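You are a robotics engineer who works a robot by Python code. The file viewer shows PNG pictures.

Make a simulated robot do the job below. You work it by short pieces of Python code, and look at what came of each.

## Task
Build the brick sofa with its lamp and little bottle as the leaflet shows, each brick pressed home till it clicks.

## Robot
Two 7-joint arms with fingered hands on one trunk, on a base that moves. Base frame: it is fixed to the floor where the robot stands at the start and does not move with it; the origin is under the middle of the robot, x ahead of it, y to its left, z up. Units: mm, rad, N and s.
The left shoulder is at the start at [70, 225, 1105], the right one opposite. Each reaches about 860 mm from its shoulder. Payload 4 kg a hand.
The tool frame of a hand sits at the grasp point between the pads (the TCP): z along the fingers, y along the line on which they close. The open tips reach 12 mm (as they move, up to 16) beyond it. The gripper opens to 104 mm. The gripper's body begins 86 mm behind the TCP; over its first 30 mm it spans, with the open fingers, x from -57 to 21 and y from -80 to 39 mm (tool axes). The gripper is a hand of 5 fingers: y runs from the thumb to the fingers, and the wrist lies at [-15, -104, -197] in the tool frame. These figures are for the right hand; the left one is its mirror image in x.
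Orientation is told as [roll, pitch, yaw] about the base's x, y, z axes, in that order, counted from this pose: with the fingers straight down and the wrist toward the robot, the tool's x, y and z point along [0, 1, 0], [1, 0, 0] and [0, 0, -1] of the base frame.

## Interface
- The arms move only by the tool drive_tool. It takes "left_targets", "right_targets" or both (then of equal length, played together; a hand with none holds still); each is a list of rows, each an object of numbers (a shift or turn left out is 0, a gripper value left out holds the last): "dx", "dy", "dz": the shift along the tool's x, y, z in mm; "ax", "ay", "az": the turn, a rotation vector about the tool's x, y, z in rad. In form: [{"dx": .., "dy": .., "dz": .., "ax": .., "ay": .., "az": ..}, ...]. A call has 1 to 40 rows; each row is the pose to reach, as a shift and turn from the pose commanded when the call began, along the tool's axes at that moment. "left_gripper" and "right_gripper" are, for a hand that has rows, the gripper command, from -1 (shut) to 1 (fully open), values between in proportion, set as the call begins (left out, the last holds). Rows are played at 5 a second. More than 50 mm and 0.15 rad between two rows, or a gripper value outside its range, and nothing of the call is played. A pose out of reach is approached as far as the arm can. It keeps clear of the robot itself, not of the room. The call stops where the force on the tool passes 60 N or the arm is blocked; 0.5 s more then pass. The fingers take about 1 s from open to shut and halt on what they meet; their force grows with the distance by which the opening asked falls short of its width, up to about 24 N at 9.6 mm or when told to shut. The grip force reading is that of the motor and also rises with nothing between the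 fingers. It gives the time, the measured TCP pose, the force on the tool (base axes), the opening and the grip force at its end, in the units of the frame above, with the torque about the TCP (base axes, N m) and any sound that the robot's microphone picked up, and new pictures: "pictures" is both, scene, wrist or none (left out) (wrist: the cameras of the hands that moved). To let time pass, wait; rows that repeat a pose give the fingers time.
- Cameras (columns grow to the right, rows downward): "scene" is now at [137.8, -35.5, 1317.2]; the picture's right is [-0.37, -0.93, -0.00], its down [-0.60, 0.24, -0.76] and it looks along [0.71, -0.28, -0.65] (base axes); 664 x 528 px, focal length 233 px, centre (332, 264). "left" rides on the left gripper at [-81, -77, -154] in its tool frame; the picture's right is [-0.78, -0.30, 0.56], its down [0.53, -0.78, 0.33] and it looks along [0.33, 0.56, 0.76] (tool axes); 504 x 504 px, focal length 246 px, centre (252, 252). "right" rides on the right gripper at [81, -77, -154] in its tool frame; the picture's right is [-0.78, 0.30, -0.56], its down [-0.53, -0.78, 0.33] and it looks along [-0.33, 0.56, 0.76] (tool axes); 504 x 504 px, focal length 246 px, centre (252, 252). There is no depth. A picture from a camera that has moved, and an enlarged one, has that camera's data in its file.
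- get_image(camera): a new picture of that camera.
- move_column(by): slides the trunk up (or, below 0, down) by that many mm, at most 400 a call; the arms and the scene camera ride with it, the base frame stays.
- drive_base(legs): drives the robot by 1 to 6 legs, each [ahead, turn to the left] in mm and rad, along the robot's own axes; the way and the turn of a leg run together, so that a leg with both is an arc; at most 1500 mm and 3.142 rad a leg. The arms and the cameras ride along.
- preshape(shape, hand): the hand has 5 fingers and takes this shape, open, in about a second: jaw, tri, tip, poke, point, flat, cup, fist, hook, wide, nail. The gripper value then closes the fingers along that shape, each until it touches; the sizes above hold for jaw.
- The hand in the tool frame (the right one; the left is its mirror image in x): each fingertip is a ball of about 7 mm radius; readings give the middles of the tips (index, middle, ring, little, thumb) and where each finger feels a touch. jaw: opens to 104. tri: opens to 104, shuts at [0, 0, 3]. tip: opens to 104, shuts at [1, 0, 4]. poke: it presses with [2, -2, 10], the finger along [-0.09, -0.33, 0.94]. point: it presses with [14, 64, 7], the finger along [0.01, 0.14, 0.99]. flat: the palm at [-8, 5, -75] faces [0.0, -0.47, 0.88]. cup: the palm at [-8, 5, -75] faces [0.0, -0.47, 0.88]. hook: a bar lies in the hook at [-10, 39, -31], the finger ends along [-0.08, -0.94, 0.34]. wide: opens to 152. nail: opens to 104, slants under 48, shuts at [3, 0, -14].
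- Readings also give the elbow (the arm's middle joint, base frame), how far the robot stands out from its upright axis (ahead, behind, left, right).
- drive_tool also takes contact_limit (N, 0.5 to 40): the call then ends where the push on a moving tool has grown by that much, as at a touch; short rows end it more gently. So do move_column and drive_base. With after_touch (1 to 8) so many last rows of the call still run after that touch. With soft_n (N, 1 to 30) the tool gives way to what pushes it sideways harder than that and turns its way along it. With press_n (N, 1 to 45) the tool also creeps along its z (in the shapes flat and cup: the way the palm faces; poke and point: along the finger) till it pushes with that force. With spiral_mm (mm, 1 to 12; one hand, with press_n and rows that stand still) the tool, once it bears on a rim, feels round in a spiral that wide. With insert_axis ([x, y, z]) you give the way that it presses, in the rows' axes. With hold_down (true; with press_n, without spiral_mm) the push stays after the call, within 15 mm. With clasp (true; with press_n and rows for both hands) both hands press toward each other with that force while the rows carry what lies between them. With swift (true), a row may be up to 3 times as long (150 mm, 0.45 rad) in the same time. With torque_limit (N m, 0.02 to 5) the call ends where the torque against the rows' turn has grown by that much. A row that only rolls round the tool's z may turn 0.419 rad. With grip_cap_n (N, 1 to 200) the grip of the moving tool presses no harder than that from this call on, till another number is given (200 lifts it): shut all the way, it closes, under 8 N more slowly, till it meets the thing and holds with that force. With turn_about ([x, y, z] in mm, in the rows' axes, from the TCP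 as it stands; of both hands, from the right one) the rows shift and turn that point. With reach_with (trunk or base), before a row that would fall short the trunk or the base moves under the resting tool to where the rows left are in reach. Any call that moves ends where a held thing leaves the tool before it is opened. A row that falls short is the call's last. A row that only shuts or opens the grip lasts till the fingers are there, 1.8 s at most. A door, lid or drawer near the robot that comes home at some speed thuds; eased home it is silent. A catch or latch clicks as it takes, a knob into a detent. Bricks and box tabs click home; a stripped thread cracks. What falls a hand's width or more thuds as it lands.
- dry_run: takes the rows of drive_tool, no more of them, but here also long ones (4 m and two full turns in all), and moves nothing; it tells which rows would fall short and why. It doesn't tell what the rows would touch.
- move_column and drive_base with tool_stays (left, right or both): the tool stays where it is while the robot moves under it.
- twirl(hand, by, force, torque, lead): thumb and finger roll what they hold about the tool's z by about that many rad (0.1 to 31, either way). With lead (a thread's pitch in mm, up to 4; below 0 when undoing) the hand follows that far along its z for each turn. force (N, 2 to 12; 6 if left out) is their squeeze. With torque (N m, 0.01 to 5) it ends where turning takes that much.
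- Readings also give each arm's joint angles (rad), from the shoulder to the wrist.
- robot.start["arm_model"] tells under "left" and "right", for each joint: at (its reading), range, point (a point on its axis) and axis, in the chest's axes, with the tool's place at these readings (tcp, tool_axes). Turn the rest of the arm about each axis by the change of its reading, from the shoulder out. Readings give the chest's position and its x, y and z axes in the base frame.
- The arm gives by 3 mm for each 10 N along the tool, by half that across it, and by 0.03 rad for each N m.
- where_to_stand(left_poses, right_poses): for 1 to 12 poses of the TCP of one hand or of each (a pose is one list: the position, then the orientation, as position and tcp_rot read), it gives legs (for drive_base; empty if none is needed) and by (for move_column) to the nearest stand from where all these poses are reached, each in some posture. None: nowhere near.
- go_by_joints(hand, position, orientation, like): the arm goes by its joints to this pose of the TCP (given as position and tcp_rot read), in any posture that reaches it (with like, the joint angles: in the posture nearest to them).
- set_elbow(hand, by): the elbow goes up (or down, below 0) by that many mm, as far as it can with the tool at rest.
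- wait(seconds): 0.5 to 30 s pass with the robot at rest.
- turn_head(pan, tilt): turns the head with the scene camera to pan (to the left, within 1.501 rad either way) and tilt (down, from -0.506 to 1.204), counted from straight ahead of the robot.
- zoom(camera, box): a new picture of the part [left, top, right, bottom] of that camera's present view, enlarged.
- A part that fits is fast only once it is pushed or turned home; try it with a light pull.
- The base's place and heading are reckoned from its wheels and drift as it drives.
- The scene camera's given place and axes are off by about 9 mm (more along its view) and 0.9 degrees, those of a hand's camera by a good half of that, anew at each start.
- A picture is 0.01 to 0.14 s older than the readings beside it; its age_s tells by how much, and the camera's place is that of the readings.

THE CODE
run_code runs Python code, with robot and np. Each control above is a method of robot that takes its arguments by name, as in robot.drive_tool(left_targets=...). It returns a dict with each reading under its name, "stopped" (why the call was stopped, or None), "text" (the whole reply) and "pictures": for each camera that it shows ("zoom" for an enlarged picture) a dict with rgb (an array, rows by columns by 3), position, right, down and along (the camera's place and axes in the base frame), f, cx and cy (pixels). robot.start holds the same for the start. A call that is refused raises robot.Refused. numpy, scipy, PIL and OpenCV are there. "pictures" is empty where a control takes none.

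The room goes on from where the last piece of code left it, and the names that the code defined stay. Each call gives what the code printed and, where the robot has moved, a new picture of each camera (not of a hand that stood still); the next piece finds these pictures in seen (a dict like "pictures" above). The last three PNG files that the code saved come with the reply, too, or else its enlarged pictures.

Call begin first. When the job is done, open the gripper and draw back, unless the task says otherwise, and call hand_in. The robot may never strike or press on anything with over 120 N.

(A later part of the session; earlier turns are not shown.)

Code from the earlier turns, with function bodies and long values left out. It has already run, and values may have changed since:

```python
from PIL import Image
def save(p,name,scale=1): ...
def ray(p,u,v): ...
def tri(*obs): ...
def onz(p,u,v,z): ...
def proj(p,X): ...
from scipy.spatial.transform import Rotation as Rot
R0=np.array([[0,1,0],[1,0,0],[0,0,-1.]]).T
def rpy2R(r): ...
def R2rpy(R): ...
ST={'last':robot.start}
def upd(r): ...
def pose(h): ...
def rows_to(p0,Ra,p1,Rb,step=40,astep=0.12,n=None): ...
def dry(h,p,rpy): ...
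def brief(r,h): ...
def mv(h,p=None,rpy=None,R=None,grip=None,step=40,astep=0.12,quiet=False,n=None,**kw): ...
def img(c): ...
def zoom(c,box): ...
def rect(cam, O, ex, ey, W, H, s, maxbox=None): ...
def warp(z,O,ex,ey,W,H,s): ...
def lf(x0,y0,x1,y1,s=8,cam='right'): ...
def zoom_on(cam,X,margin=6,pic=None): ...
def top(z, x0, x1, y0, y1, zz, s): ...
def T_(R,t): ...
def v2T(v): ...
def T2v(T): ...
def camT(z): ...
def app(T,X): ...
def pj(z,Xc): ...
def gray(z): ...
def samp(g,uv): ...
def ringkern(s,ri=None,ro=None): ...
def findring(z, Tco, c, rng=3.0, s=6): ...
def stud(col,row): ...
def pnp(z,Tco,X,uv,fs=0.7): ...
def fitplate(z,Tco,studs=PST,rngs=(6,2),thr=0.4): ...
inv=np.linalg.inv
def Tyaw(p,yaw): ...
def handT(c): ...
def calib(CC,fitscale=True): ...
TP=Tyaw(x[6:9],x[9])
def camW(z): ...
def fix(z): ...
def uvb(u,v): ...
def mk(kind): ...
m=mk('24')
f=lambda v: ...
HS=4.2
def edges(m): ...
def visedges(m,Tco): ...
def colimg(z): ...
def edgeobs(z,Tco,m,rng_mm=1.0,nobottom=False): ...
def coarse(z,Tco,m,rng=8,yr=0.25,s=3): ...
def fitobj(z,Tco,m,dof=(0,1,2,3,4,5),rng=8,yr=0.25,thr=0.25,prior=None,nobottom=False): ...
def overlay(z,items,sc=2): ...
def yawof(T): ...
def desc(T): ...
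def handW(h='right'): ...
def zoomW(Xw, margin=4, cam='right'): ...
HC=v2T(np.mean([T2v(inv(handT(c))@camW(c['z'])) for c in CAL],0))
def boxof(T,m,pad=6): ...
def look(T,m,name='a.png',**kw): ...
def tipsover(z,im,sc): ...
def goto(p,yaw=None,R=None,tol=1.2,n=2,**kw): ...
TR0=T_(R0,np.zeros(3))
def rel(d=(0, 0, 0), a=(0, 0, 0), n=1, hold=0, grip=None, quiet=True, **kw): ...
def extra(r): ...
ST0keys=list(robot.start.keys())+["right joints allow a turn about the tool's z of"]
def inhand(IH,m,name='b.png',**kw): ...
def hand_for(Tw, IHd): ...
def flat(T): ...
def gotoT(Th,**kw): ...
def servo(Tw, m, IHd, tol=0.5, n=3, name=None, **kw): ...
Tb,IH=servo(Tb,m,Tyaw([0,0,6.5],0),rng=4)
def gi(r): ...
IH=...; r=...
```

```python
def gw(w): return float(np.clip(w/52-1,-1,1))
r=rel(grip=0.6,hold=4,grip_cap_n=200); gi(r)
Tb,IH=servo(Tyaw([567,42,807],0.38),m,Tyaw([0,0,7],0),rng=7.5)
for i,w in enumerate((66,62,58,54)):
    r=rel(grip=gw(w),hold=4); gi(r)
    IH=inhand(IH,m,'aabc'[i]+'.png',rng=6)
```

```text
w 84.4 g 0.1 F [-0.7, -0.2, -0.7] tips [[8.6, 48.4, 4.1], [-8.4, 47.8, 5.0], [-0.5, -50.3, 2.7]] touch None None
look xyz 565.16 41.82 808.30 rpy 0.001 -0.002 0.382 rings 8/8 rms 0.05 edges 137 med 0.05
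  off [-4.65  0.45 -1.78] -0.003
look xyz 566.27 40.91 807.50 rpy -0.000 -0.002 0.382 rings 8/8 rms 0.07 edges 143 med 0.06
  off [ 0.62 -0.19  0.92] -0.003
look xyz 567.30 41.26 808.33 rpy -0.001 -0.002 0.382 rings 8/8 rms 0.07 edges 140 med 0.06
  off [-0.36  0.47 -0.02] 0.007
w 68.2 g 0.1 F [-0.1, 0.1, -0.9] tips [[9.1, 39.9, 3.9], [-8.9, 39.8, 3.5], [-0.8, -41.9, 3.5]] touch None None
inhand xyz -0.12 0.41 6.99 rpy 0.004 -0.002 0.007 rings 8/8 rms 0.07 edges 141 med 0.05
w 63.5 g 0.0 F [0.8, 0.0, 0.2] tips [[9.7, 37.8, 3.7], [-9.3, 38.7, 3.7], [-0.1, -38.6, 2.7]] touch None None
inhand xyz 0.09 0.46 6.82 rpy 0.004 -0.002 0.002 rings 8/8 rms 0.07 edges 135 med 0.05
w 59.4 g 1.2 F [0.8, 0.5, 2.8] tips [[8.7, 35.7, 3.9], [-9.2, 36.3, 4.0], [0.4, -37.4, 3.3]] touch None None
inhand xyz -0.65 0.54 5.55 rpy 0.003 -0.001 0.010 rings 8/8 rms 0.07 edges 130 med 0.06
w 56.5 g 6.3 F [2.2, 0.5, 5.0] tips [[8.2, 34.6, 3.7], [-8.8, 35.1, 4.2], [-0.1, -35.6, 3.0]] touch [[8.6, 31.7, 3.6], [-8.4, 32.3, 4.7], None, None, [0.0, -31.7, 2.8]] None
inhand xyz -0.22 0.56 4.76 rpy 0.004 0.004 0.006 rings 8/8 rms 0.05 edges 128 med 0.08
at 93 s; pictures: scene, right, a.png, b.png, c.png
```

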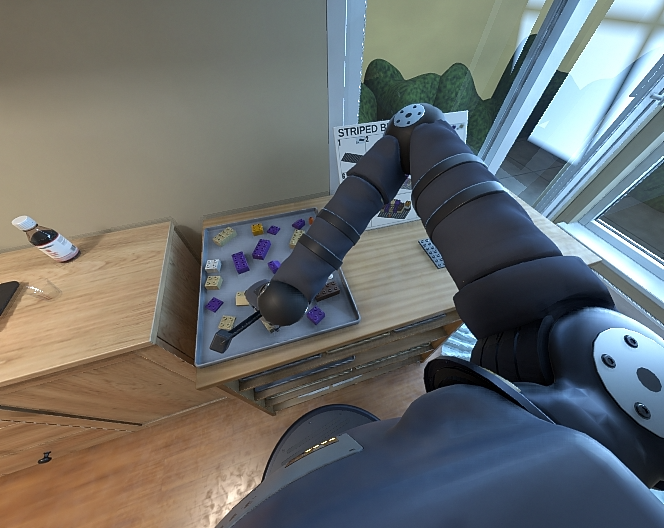

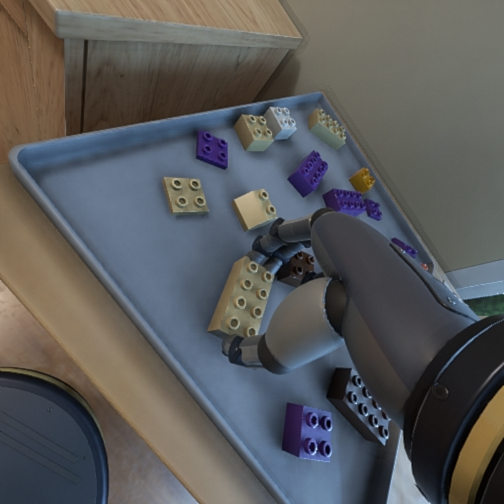

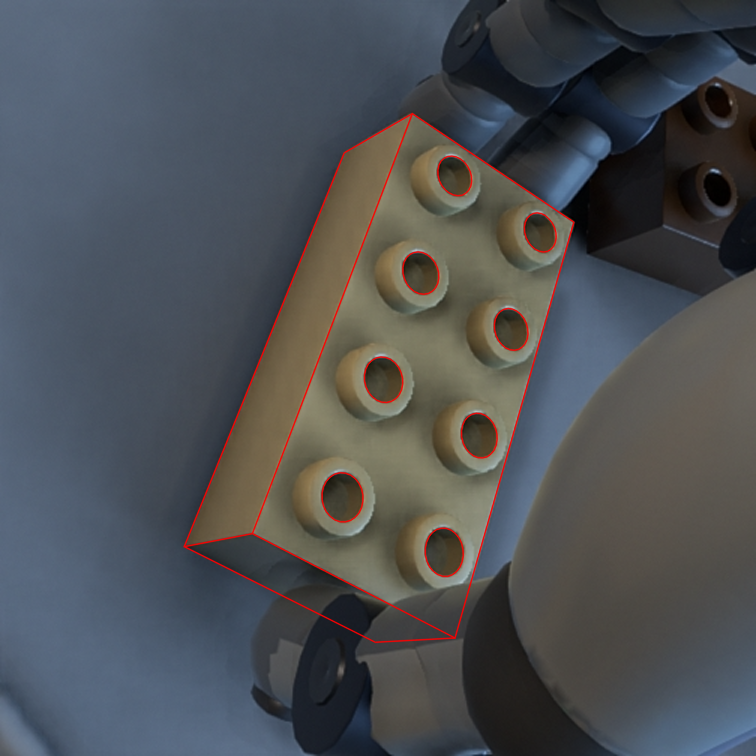

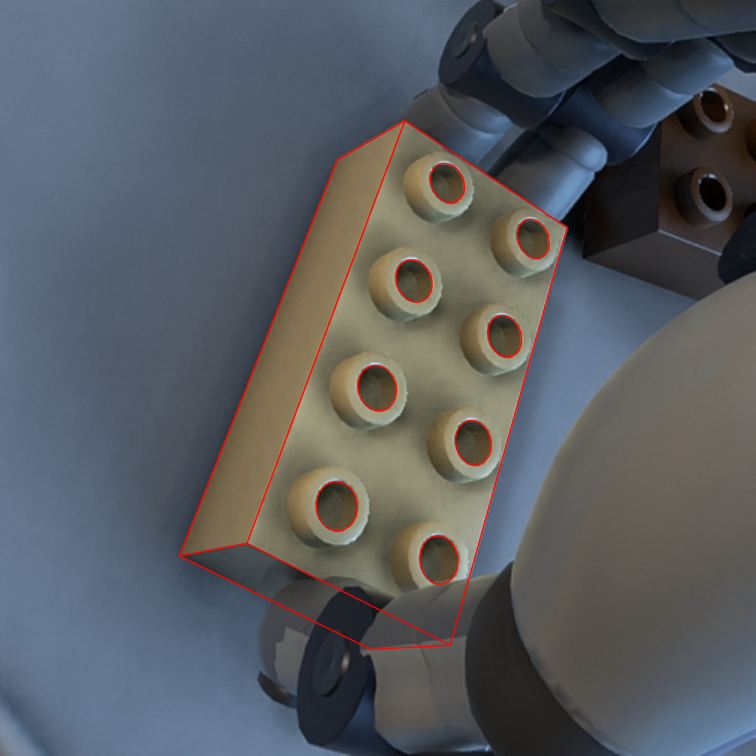

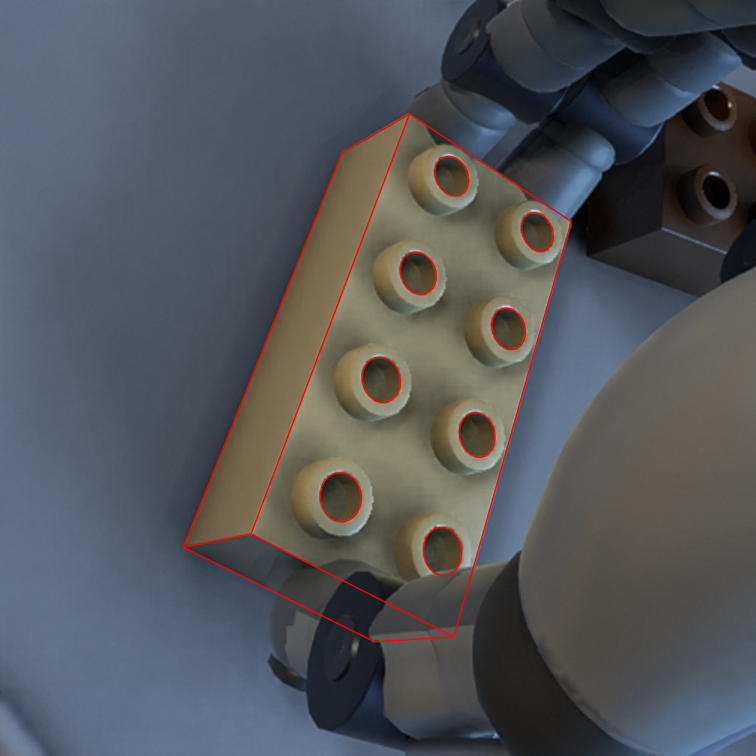

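```python
r=rel((0,0,30),n=3); gi(r)
IH=inhand(IH,m,'a.png')
r=mv('right',[580,0,890],[0,0,0.3]); 
r=mv('right',[600,-300,890],[0,0,0.1]); 
def slot(col,row,level):
    # object pose in the plate frame; col,row = centre in stud units, level = height of its stud tops above the plate's
    return Tyaw(stud(col,row)+[0,0,level],0)
Tg=TP@slot(5.5,2.5,19.2); print(desc(Tg))
r=gotoT(hand_for(Tyaw([0,0,40],0)@Tg,IH)); gi(r); print(r['right_joint angles'],r['right_elbow'])
IH=inhand(IH,m,'b.png')
```

```text
w 54.0 g 0.1 F [0.3, 0.2, -0.6] tips [[8.9, 33.9, 3.7], [-8.8, 33.9, 3.9], [-0.1, -35.6, 3.0]] touch [[9.1, 30.4, 4.1], [-9.1, 31.1, 3.3], None, None, [0.0, -32.7, 3.5]] None
inhand xyz -0.67 0.37 4.18 rpy 0.027 0.002 0.003 rings 8/8 rms 0.05 edges 126 med 0.06
right p [580.8, -2.4, 890.4] rpy [0.01, 0.0, 0.302] F [-0.1, -0.5, -0.3] w 54.5 g 1.4 stop None {}
right p [587.5, -92.5, 894.9] rpy [0.0, 0.0, 0.241] F [0.4, 0.1, 0.0] w 54.5 g 0.7 stop None {}
xyz 642.54 -517.82 809.51 rpy 0.000 0.000 -0.047
w 54.5 g 1.0 F [0.5, 0.1, -0.3] tips [[8.5, 33.0, 3.7], [-8.8, 33.9, 3.9], [-0.1, -35.6, 3.0]] touch [[9.4, 30.8, 3.7], [-8.3, 31.4, 4.6], None, None, [0.4, -33.8, 2.7]] None
[2.009, 1.946, -2.061, 1.847, 1.257, -0.902, 0.194] [226.0, -534.6, 1050.8]
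inhand xyz -0.70 0.31 4.54 rpy 0.006 0.007 0.002 rings 8/8 rms 0.03 edges 119 med 0.09
at 100 s; pictures: scene, right, a.png, b.png
```

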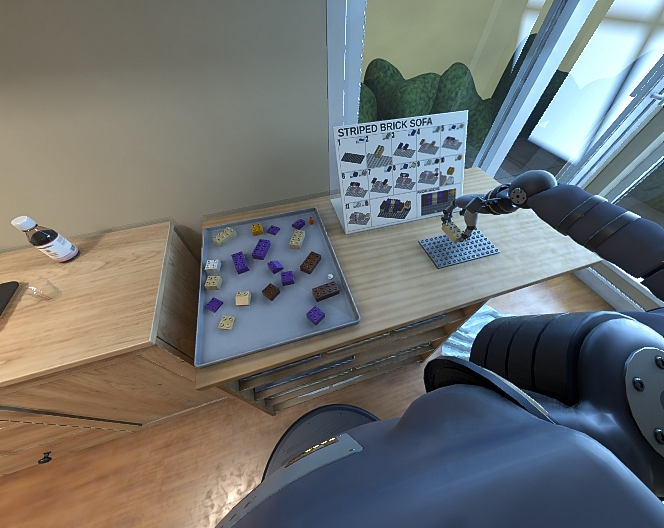

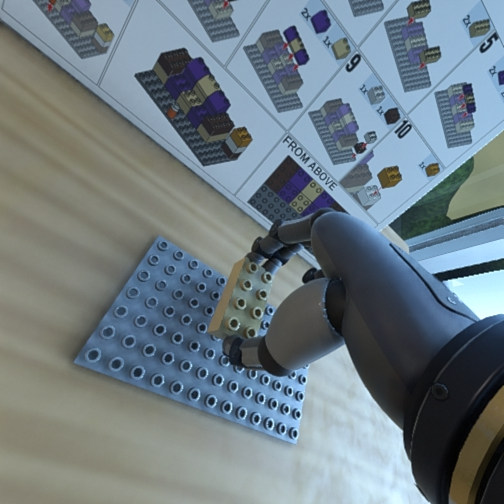

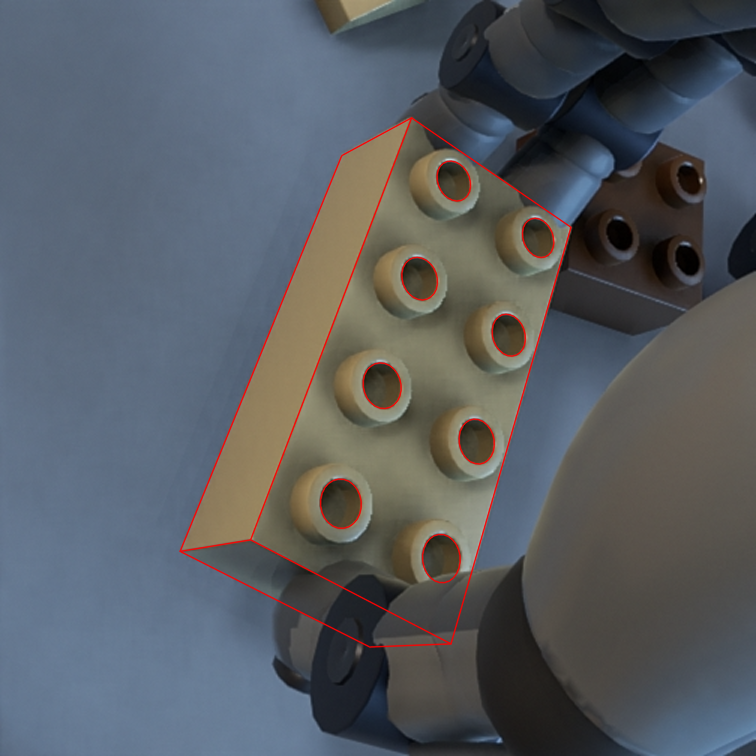

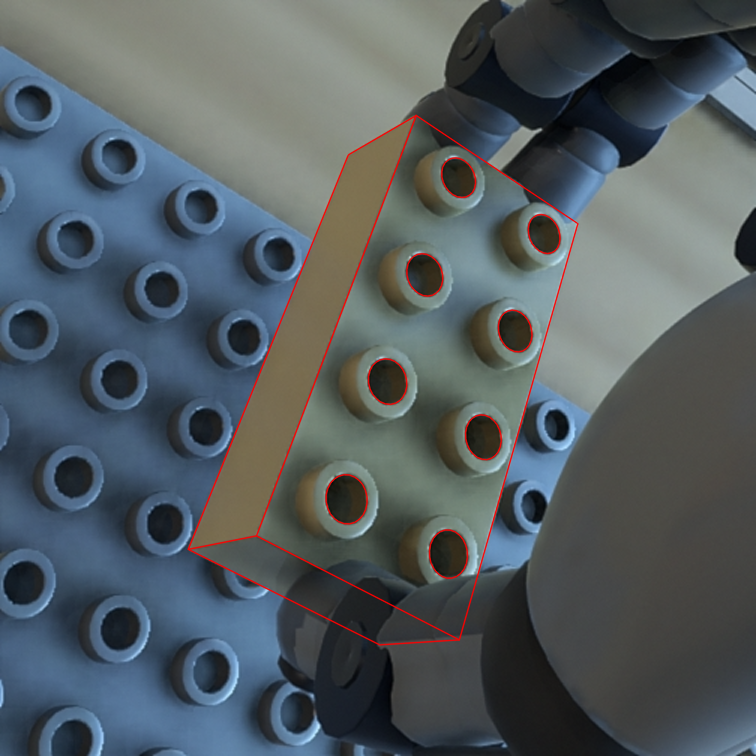

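```python
OCC=set()   # covered plate studs (col,row)
def freestuds(): return np.array([stud(c,r_) for c in range(1,14) for r_ in range(1,8) if (c,r_) not in OCC])
def plate(name=None,rng=4):
    global TP
    S=freestuds(); Xw=app(TP,S); z=zoomW(Xw,10)
    Tco,X,uv,e=fitplate(z,inv(camW(z))@TP,S,rngs=(rng,1.5),thr=0.25)
    ok=e<0.4; Tco,e2=pnp(z,Tco,X[ok],uv[ok],0.15)
    Tn=camW(z)@Tco; d=Tn[:3,3]-TP[:3,3]
    if np.abs(d).max()>2.5 or ok.sum()<15: print('PLATE changed?',d,ok.sum())
    TP=flat(Tn); 
    if name: Image.fromarray(overlay(z,[(Tco,dict(studs=X[ok]),(255,0,0))],1.5)).save(name)
    return Tco,int(ok.sum()),float(np.median(e2))
def measure(IH,m,G,name='b.png',pname=None,**kw):
    # error of the held part against its place G (plate frame)
    upd(robot.wait(seconds=0.5))
    Tcp,n,e=plate(pname); Tw=handW()@inv(TR0)@IH
    z=zoomW(boxof(Tw,m,8)); kw.setdefault('rng',3); kw.setdefault('yr',0.1)
    Tco,info=fitobj(z,inv(HC)@inv(TR0)@IH,m,**kw); IH=TR0@HC@Tco
    Tb=inv(Tcp)@Tco; B=Tyaw([0,0,-HS-m['H']],0); E=inv(G@B)@Tb@B
    print('err(bottom)',desc(E),'| IH',desc(IH),'|',info,'| plate',n,round(e,2))
    if name: Image.fromarray(overlay(z,[(Tco,m,(255,0,0)),(Tcp@G,dict(m,studs=[]),(0,255,0))],1.5)).save(name)
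    return IH,E,Tcp
def correct(IH,m,E,h,gain=(1,1,1,1,1,1),**kw):
    # move the hand so that the part's bottom stands h over its place, level
    B=Tyaw([0,0,-HS-m['H']],0); v=T2v(inv(E)@Tyaw([0,0,h],0))*np.array(gain); D=IH@B@v2T(v)@inv(IH@B); v=T2v(D)
    n=max(1,int(np.ceil(max(np.linalg.norm(v[:3])/20,np.linalg.norm(v[3:])/0.1))))
    return rel(v[:3],v[3:],n=kw.pop('n',n),**kw)
G=slot(5.5,2.5,19.2)
IH,E,Tcp=measure(IH,m,G,pname='a.png')
correct(IH,m,E,12)
IH,E,Tcp=measure(IH,m,G)
correct(IH,m,E,7)
IH,E,Tcp=measure(IH,m,G)
correct(IH,m,E,7)
IH,E,Tcp=measure(IH,m,G)
```

```text
err(bottom) xyz -1.76 0.40 35.17 rpy -0.022 0.004 -0.000 | IH xyz -0.67 0.29 4.47 rpy 0.006 0.008 0.001 | rings 8/8 rms 0.03 edges 119 med 0.08 | plate 61 0.06
err(bottom) xyz 0.35 1.04 13.55 rpy 0.003 0.003 -0.002 | IH xyz -0.86 0.50 4.90 rpy 0.005 0.012 -0.001 | rings 8/8 rms 0.04 edges 125 med 0.06 | plate 60 0.09
err(bottom) xyz -0.78 0.30 7.32 rpy 0.004 0.000 -0.001 | IH xyz -0.80 0.43 4.77 rpy 0.007 0.010 0.000 | rings 8/8 rms 0.04 edges 125 med 0.06 | plate 56 0.07
err(bottom) xyz 0.69 -0.44 7.27 rpy -0.004 0.005 -0.001 | IH xyz -0.83 0.47 4.84 rpy 0.006 0.012 -0.000 | rings 8/8 rms 0.04 edges 124 med 0.06 | plate 58 0.08
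at 104 s; pictures: scene, right, a.png, b.png
```

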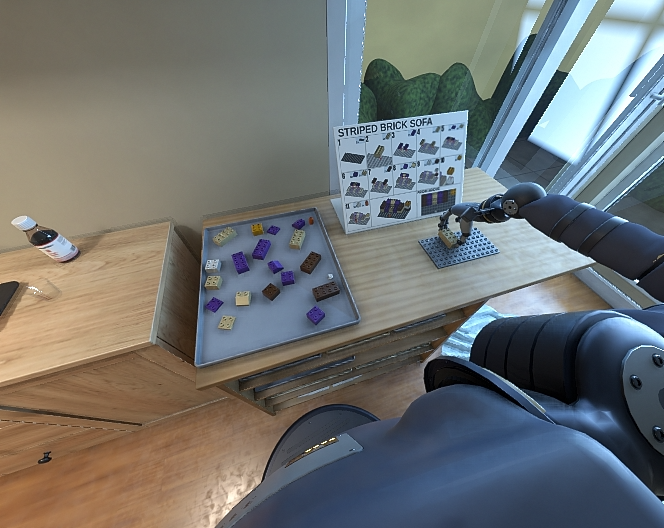

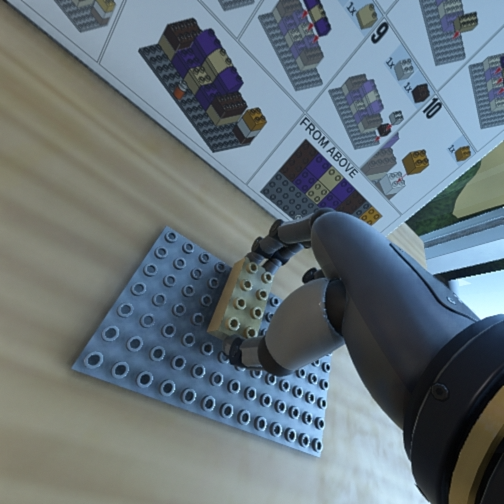

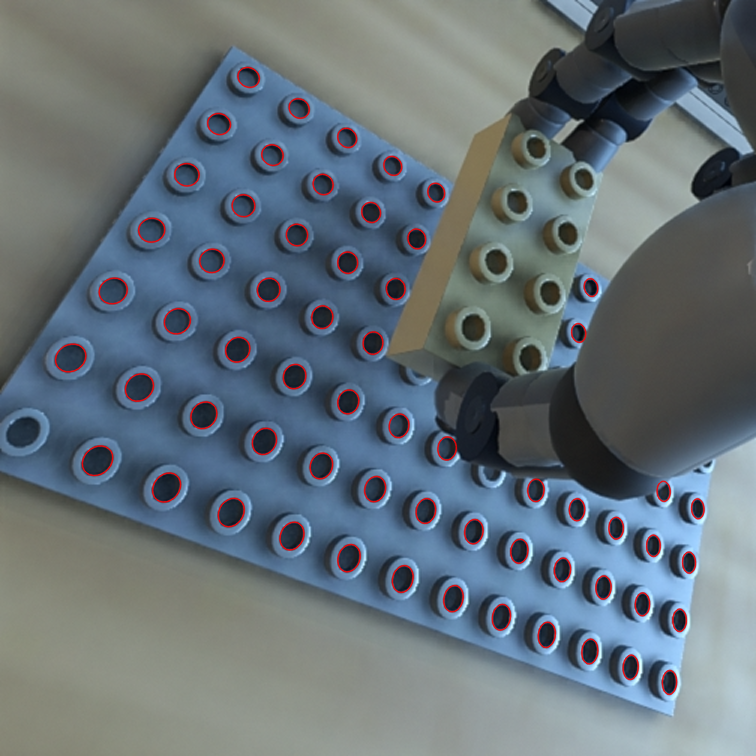

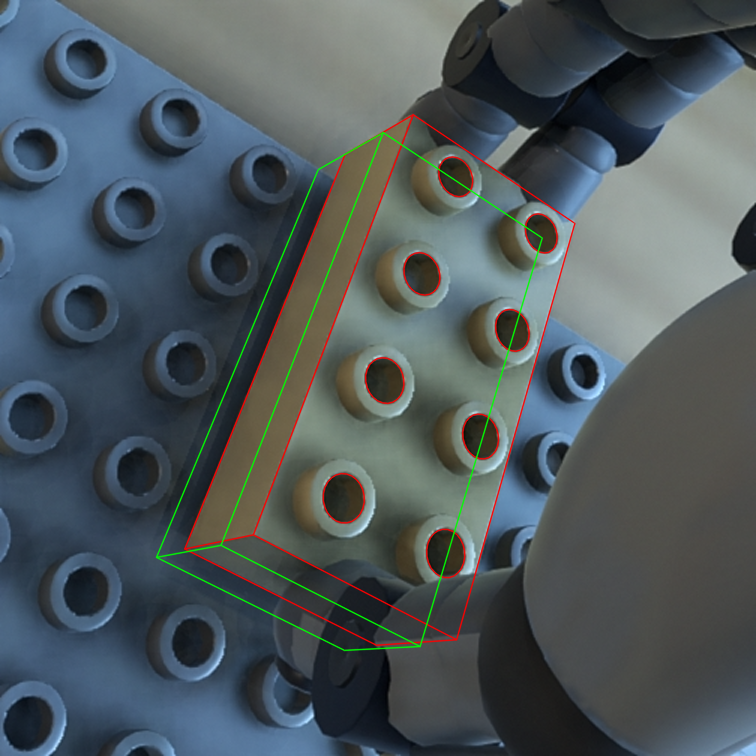

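```python
correct(IH,m,E,5.5,gain=(.5,.5,1,.5,.5,.5))
IH,E,Tcp=measure(IH,m,G)
r=correct(IH,m,E,-1,gain=(.4,.4,1,0,0,.4),n=8,contact_limit=4); gi(r); extra(r)
IH,E,Tcp=measure(IH,m,G); gi(ST['last'])
```

```text
err(bottom) xyz 0.49 -1.53 5.02 rpy -0.004 0.003 -0.001 | IH xyz -0.80 0.42 4.76 rpy 0.006 0.010 0.000 | rings 8/8 rms 0.04 edges 125 med 0.05 | plate 58 0.09
w 54.5 g 1.1 F [-0.6, -1.2, 2.3] tips [[8.2, 33.7, 3.3], [-8.8, 33.9, 3.9], [-1.5, -37.0, 2.5]] touch [[9.2, 30.7, 3.7], [-9.1, 30.6, 3.8], None, None, [-1.2, -32.8, 3.1]] None
{'right_touch': [[9.2, 30.7, 3.7], [-9.1, 30.6, 3.8], None, None, [-1.2, -32.8, 3.1]]}
err(bottom) xyz -0.15 0.18 3.83 rpy 0.001 -0.001 -0.000 | IH xyz -0.90 -0.14 8.45 rpy 0.012 0.007 0.001 | rings 8/8 rms 0.05 edges 120 med 0.05 | plate 56 0.1
w 54.5 g 1.5 F [-0.2, -0.1, 2.5] tips [[8.2, 33.7, 3.3], [-8.8, 33.9, 3.9], [-0.9, -37.1, 3.3]] touch [[8.3, 30.8, 3.6], [-8.5, 31.2, 4.0], None, None, [-0.2, -33.2, 2.6]] None
at 107 s; pictures: scene, right, b.png
```

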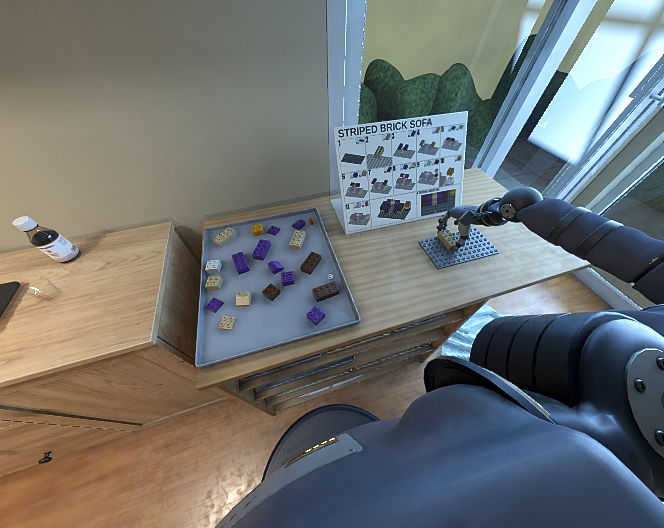

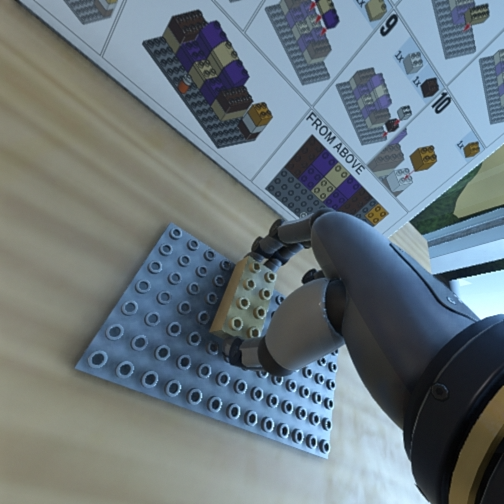

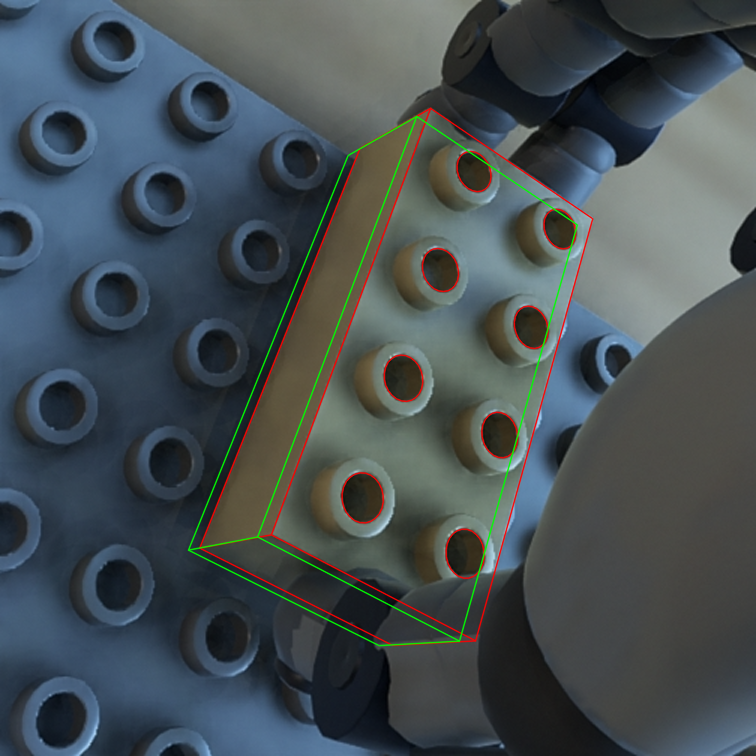

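```python
def check(m,G,h0=2,name='b.png',**kw):
    upd(robot.wait(seconds=0.5))
    Tcp,n,e=plate(); z=zoomW(boxof(TP@G,m,8)); kw.setdefault('rng',4); kw.setdefault('yr',0.15)
    Tco,info=fitobj(z,Tcp@G@Tyaw([0,0,h0],0),m,**kw)
    B=Tyaw([0,0,-HS-m['H']],0); E=inv(G@B)@inv(Tcp)@Tco@B
    print('check',desc(E),'|',info,'| plate',n,round(e,2))
    if name: Image.fromarray(overlay(z,[(Tco,m,(255,0,0)),(Tcp@G,dict(m,studs=[]),(0,255,0))],1.5)).save(name)
    return E,Tcp
r=rel(grip=gw(74),hold=3); gi(r)
r=rel((0,0,35),n=3)
E,Tcp=check(m,G,4,'a.png')
r=rel(grip=gw(2),hold=5); gi(r)
def over(G,Tcp,d,gain=1):
    # bring the TCP to the point d in the part's frame
    IHn=TR0@HC@Tcp@G; v=T2v(IHn@Tyaw(d,0)); return rel(v[:3]*gain,v[3:]*gain,n=max(1,int(np.ceil(max(np.linalg.norm(v[:3])/25,np.linalg.norm(v[3:])/.1)))))
over(G,Tcp,[0,0,18]); upd(robot.wait(seconds=0.5)); Tcp,n,e=plate(); print(desc(inv(TR0@HC@Tcp@G)))
over(G,Tcp,[0,0,16],0.7)
for i in range(1):
    r=rel((0,0,-12),n=12,contact_limit=12); gi(r); extra(r); print(r['text'][:200])
    Tcp,n,e=plate(); print(desc(inv(TR0@HC@Tcp@G)))
save(zoom('right',[190,230,320,360]),'b.png',1.5)
```

```text
w 74.8 g 0.2 F [0.3, 0.2, -1.0] tips [[8.5, 44.2, 4.0], [-9.5, 44.4, 3.5], [-0.7, -45.6, 2.9]] touch None None
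check xyz -0.21 0.28 4.11 rpy 0.001 -0.001 0.001 | rings 8/8 rms 0.04 edges 146 med 0.06 | plate 57 0.06
w 0.0 g 24.2 F [-0.6, -0.2, -0.2] tips [[10.7, -1.3, 3.5], [-8.0, 0.8, 3.3], [1.2, -0.5, 1.4]] touch None None
xyz 1.33 -0.35 18.82 rpy 0.005 -0.003 0.006
right p [642.8, -515.5, 822.2] rpy [0.005, -0.001, -0.04] F [0.4, -0.1, 2.2] w 0.0 g 12.6 stop stopped in row 11 (right hand): the force on the tool changed by as much as was asked; the commanded pose now lies on the row's line, as far along as the tool got {}
w 0.0 g 12.6 F [0.4, -0.1, 2.2] tips [[8.9, 1.2, 4.4], [-8.6, 2.4, 2.9], [-0.4, -0.9, 1.9]] touch None stopped in row 11 (right hand): the force on the tool changed by as much as was asked; the commanded pose now lies on the row's line, as far along as the tool got
{'stopped in row 11 (right hand)': "the force on the tool changed by as much as was asked; the commanded pose now lies on the row's line, as far along as the tool got"}
clock: 119.2
left_position: [368.4, 460.8, 1098.0]
left_tcp_rot: [0.0, -0.001, 0.161]
left_contact_force: [0.4, -0.4, -0.1]
left_torque: [0.04, -0.02, -0.01]
left_width: 103.8
left_grip_force: 0.0
lef
xyz -2.49 0.80 12.43 rpy 0.004 -0.004 0.019
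at 119 s; pictures: scene, right, a.png, b.png
```

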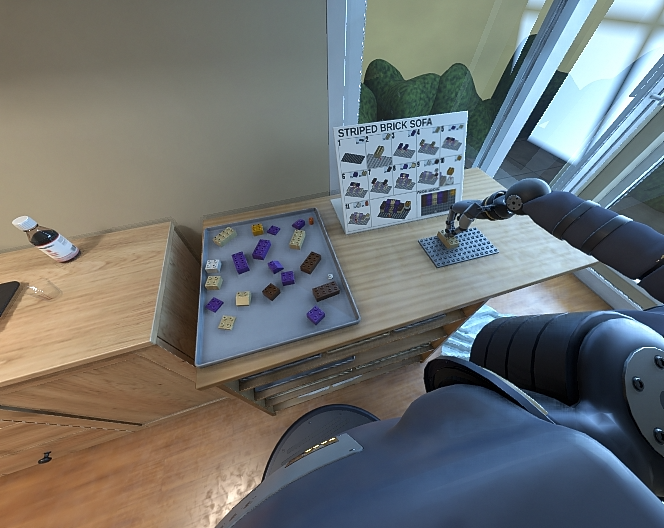

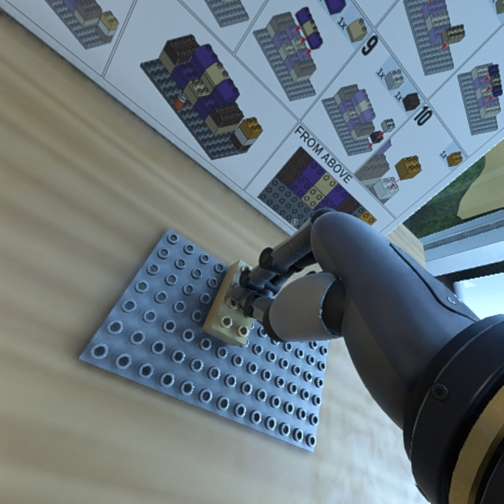

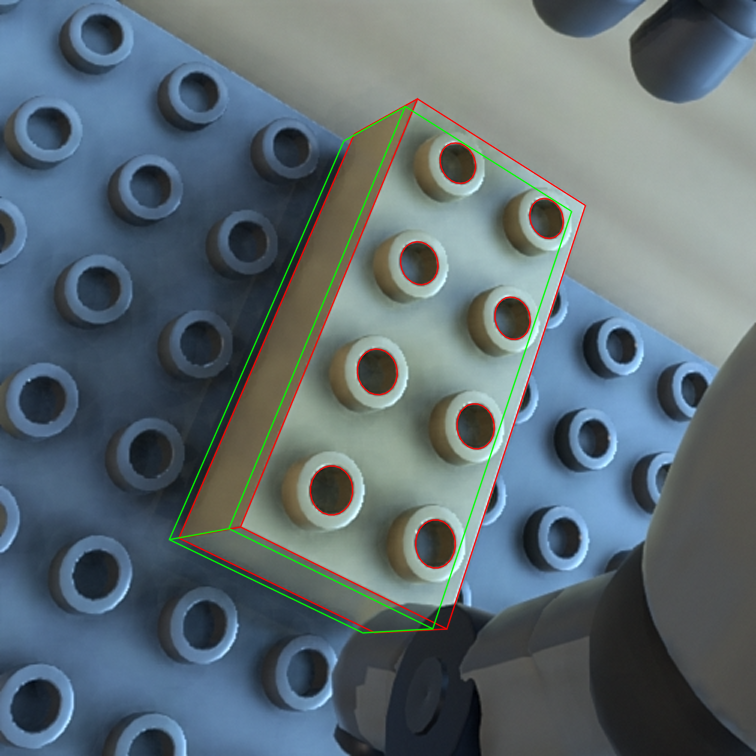

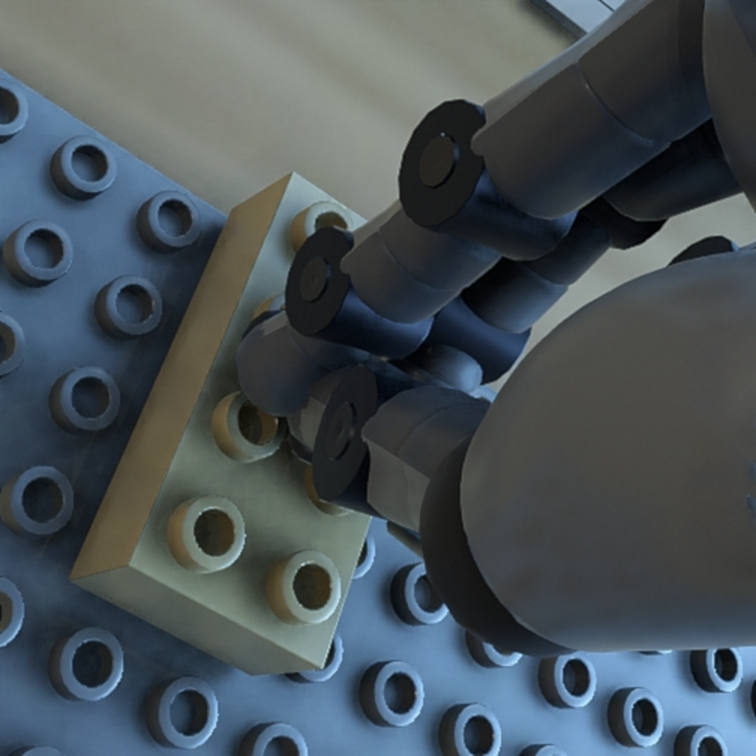

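```python
print(desc(TP))
E,Tcp=check(m,G,4,'a.png'); print(desc(TP))
r=rel((0,0,6))
E,Tcp=check(m,G,4,'b.png'); print(desc(TP)); print(desc(inv(TR0@HC@Tcp@G)))
```

```text
xyz 619.25 -540.28 790.92 rpy 0.000 0.000 -0.060
check xyz -0.15 0.24 3.57 rpy -0.004 0.004 0.001 | rings 3/8 rms 0.08 edges 135 med 0.05 | plate 67 0.07
xyz 618.80 -539.21 791.19 rpy 0.000 0.000 -0.060
check xyz -0.17 0.26 3.58 rpy -0.003 0.005 0.001 | rings 4/8 rms 0.07 edges 134 med 0.05 | plate 68 0.06
xyz 617.70 -539.43 790.83 rpy 0.000 0.000 -0.062
xyz -0.53 0.04 17.41 rpy 0.005 -0.003 0.020
at 121 s; pictures: scene, right, a.png, b.png
```

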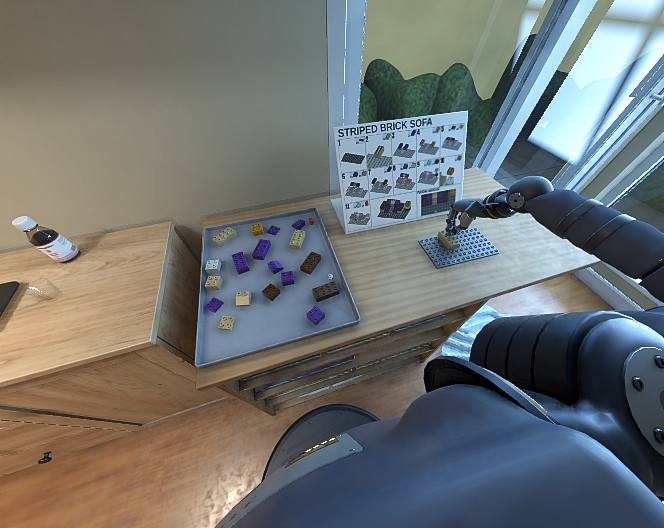

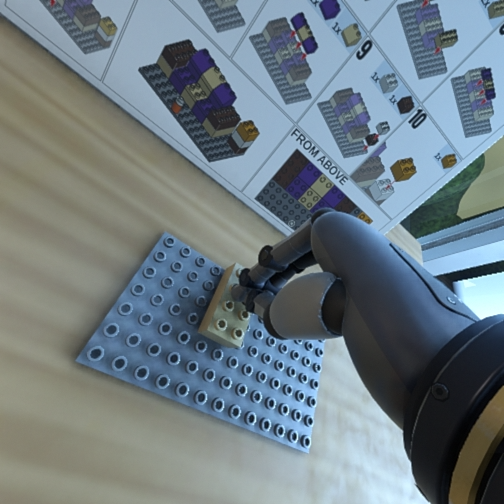

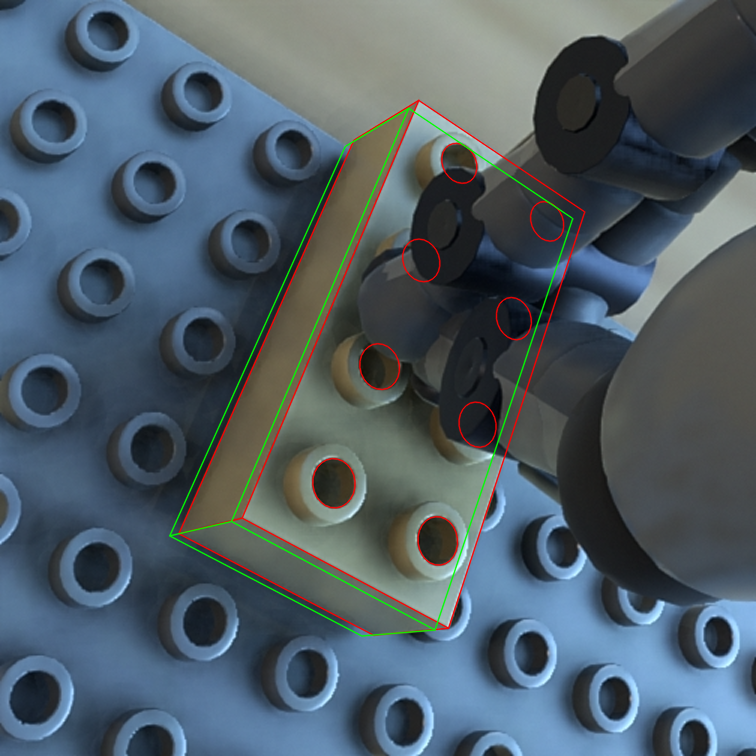

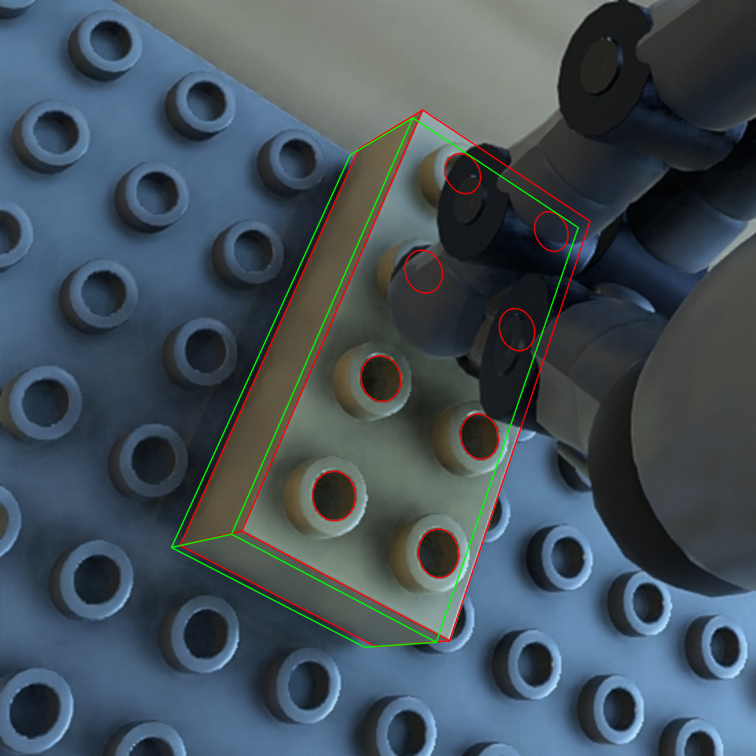

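```python
over(G,Tcp,[0,0,14],1)
r=rel(hold=10,press_n=25); gi(r); extra(r); print([l for l in r['text'].split('\n') if not l.startswith('left')])
Tcp,n,e=plate(); print(desc(inv(TR0@HC@Tcp@G)))
r=rel((0,0,15),n=2); extra(r)
E,Tcp=check(m,G,2,'b.png'); print(desc(TP))
```

```text
w 0.0 g 4.9 F [-2.7, -2.8, 22.8] tips [[7.9, -1.5, 1.9], [-10.4, -1.5, 1.9], [-0.7, -2.5, 1.1]] touch None None
{'left_mean force': [-0.18, 0.18, -0.04], 'right_mean force': [-2.54, -3.32, 19.33]}
['clock: 123.9', 'right_position: [644.0, -516.9, 817.9]', 'right_tcp_rot: [-0.009, -0.02, -0.062]', 'right_contact_force: [-2.7, -2.8, 22.8]', 'right_mean force: [-2.54, -3.32, 19.33]', 'right_torque: [-0.18, 0.01, 0.07]', 'right_width: 0.0', 'right_grip_force: 4.9', 'right_shape: tri', 'right_fingertips: [[7.9, -1.5, 1.9], [-10.4, -1.5, 1.9], [-25.1, -7.0, -59.3], [-35.5, -8.0, -64.9], [-0.7, -2.5, 1.1]]', 'right_joint angles: [1.983, 1.923, -2.133, 1.808, 1.248, -0.787, 0.225]', 'right_elbow: [230.4, -536.7, 1055.1]', "right joints allow a turn about the tool's z of: [2.793, -2.793]", 'trunk travel left (down, up): [-600.0, 340.0]', 'robot x, y, heading: [161.8, 1.9, 0.159]', 'stands out: [437.0, 270.0, 609.0, 654.0]', 'chest position: [157.2, 2.4, 1104.8]', 'chest axes: [[0.9872, 0.1598, 0.0025], [-0.1597, 0.9872, -0.0026], [-0.0029, 0.0021, 1.0]]', 'head pan, tilt: [-0.501, 0.899]']
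xyz 1.11 -0.48 7.69 rpy -0.008 -0.019 -0.001
{}
check xyz 0.56 2.54 0.96 rpy 0.003 0.008 -0.007 | rings 6/8 rms 0.06 edges 136 med 0.04 | plate 67 0.07
xyz 617.61 -538.22 790.84 rpy 0.000 0.000 -0.066
at 128 s; pictures: scene, right, b.png
```

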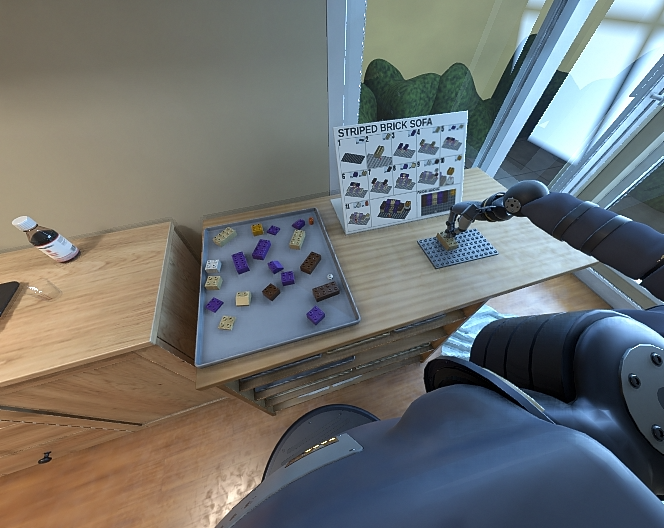

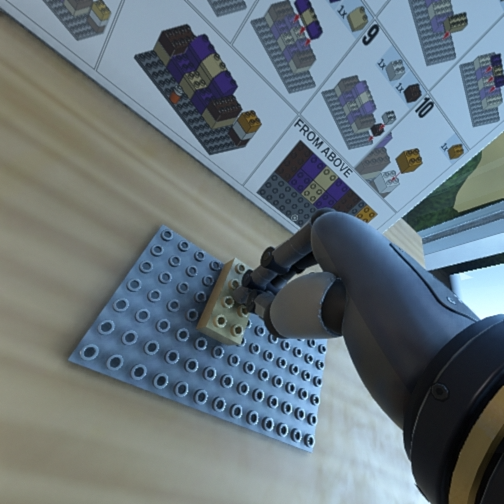

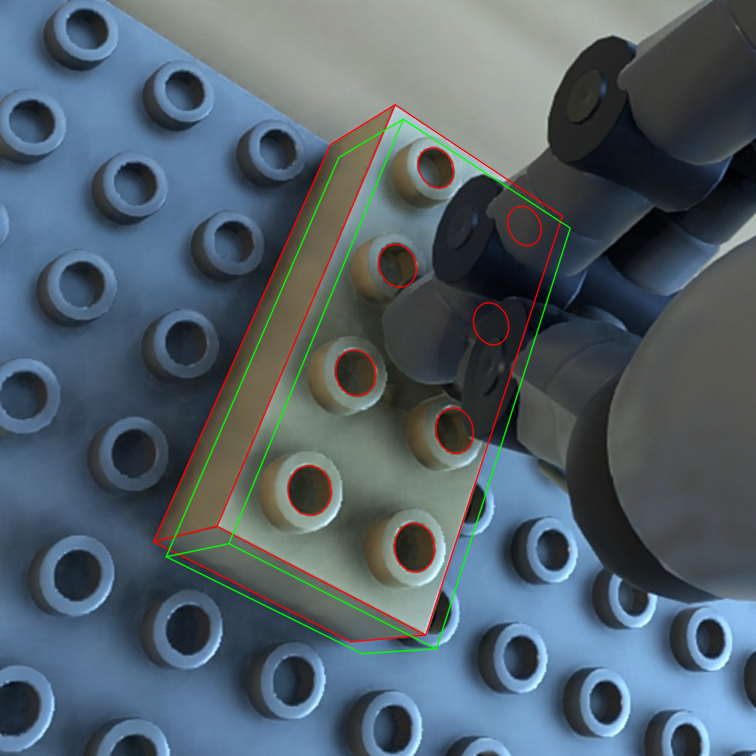

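```python
r=rel((0,0,20),n=2,grip=gw(80),hold=2)
E,Tcp=check(m,G,2,'a.png'); print(desc(TP))
r=upd(robot.wait(seconds=3)); extra(r)
r=mv('right',[700,-560,860],[0,-0.1,0.0])
r=mv('right',[680,-570,850],[0.35,-0.1,0.0])
E,Tcp=check(m,G,2,'b.png'); print(desc(TP))
save(zoom('scene',[425,220,475,260]),'c.png',1.5)
```

```text
PLATE changed? [-1.28  2.81 -0.97] 60
check xyz -0.22 0.28 0.93 rpy 0.002 0.009 0.000 | rings 8/8 rms 0.05 edges 155 med 0.06 | plate 60 0.06
xyz 616.33 -535.41 789.86 rpy 0.000 0.000 -0.073
{'left_mean force': [0.15, 0.05, 0.11], 'right_mean force': [-0.11, 0.06, 0.02]}
right p [702.2, -559.5, 860.4] rpy [-0.002, -0.097, -0.001] F [0.1, 0.6, -0.3] w 81.7 g 0.0 stop None {}
right p [679.2, -569.5, 849.5] rpy [0.355, -0.1, 0.001] F [0.0, -0.1, 0.2] w 81.7 g 0.1 stop None {}
check xyz -0.12 -0.03 0.74 rpy -0.012 0.009 -0.003 | rings 8/8 rms 0.19 edges 161 med 0.06 | plate 71 0.05
xyz 617.31 -535.58 791.33 rpy 0.000 0.000 -0.073
at 135 s; pictures: scene, right, a.png, b.png, c.png
```

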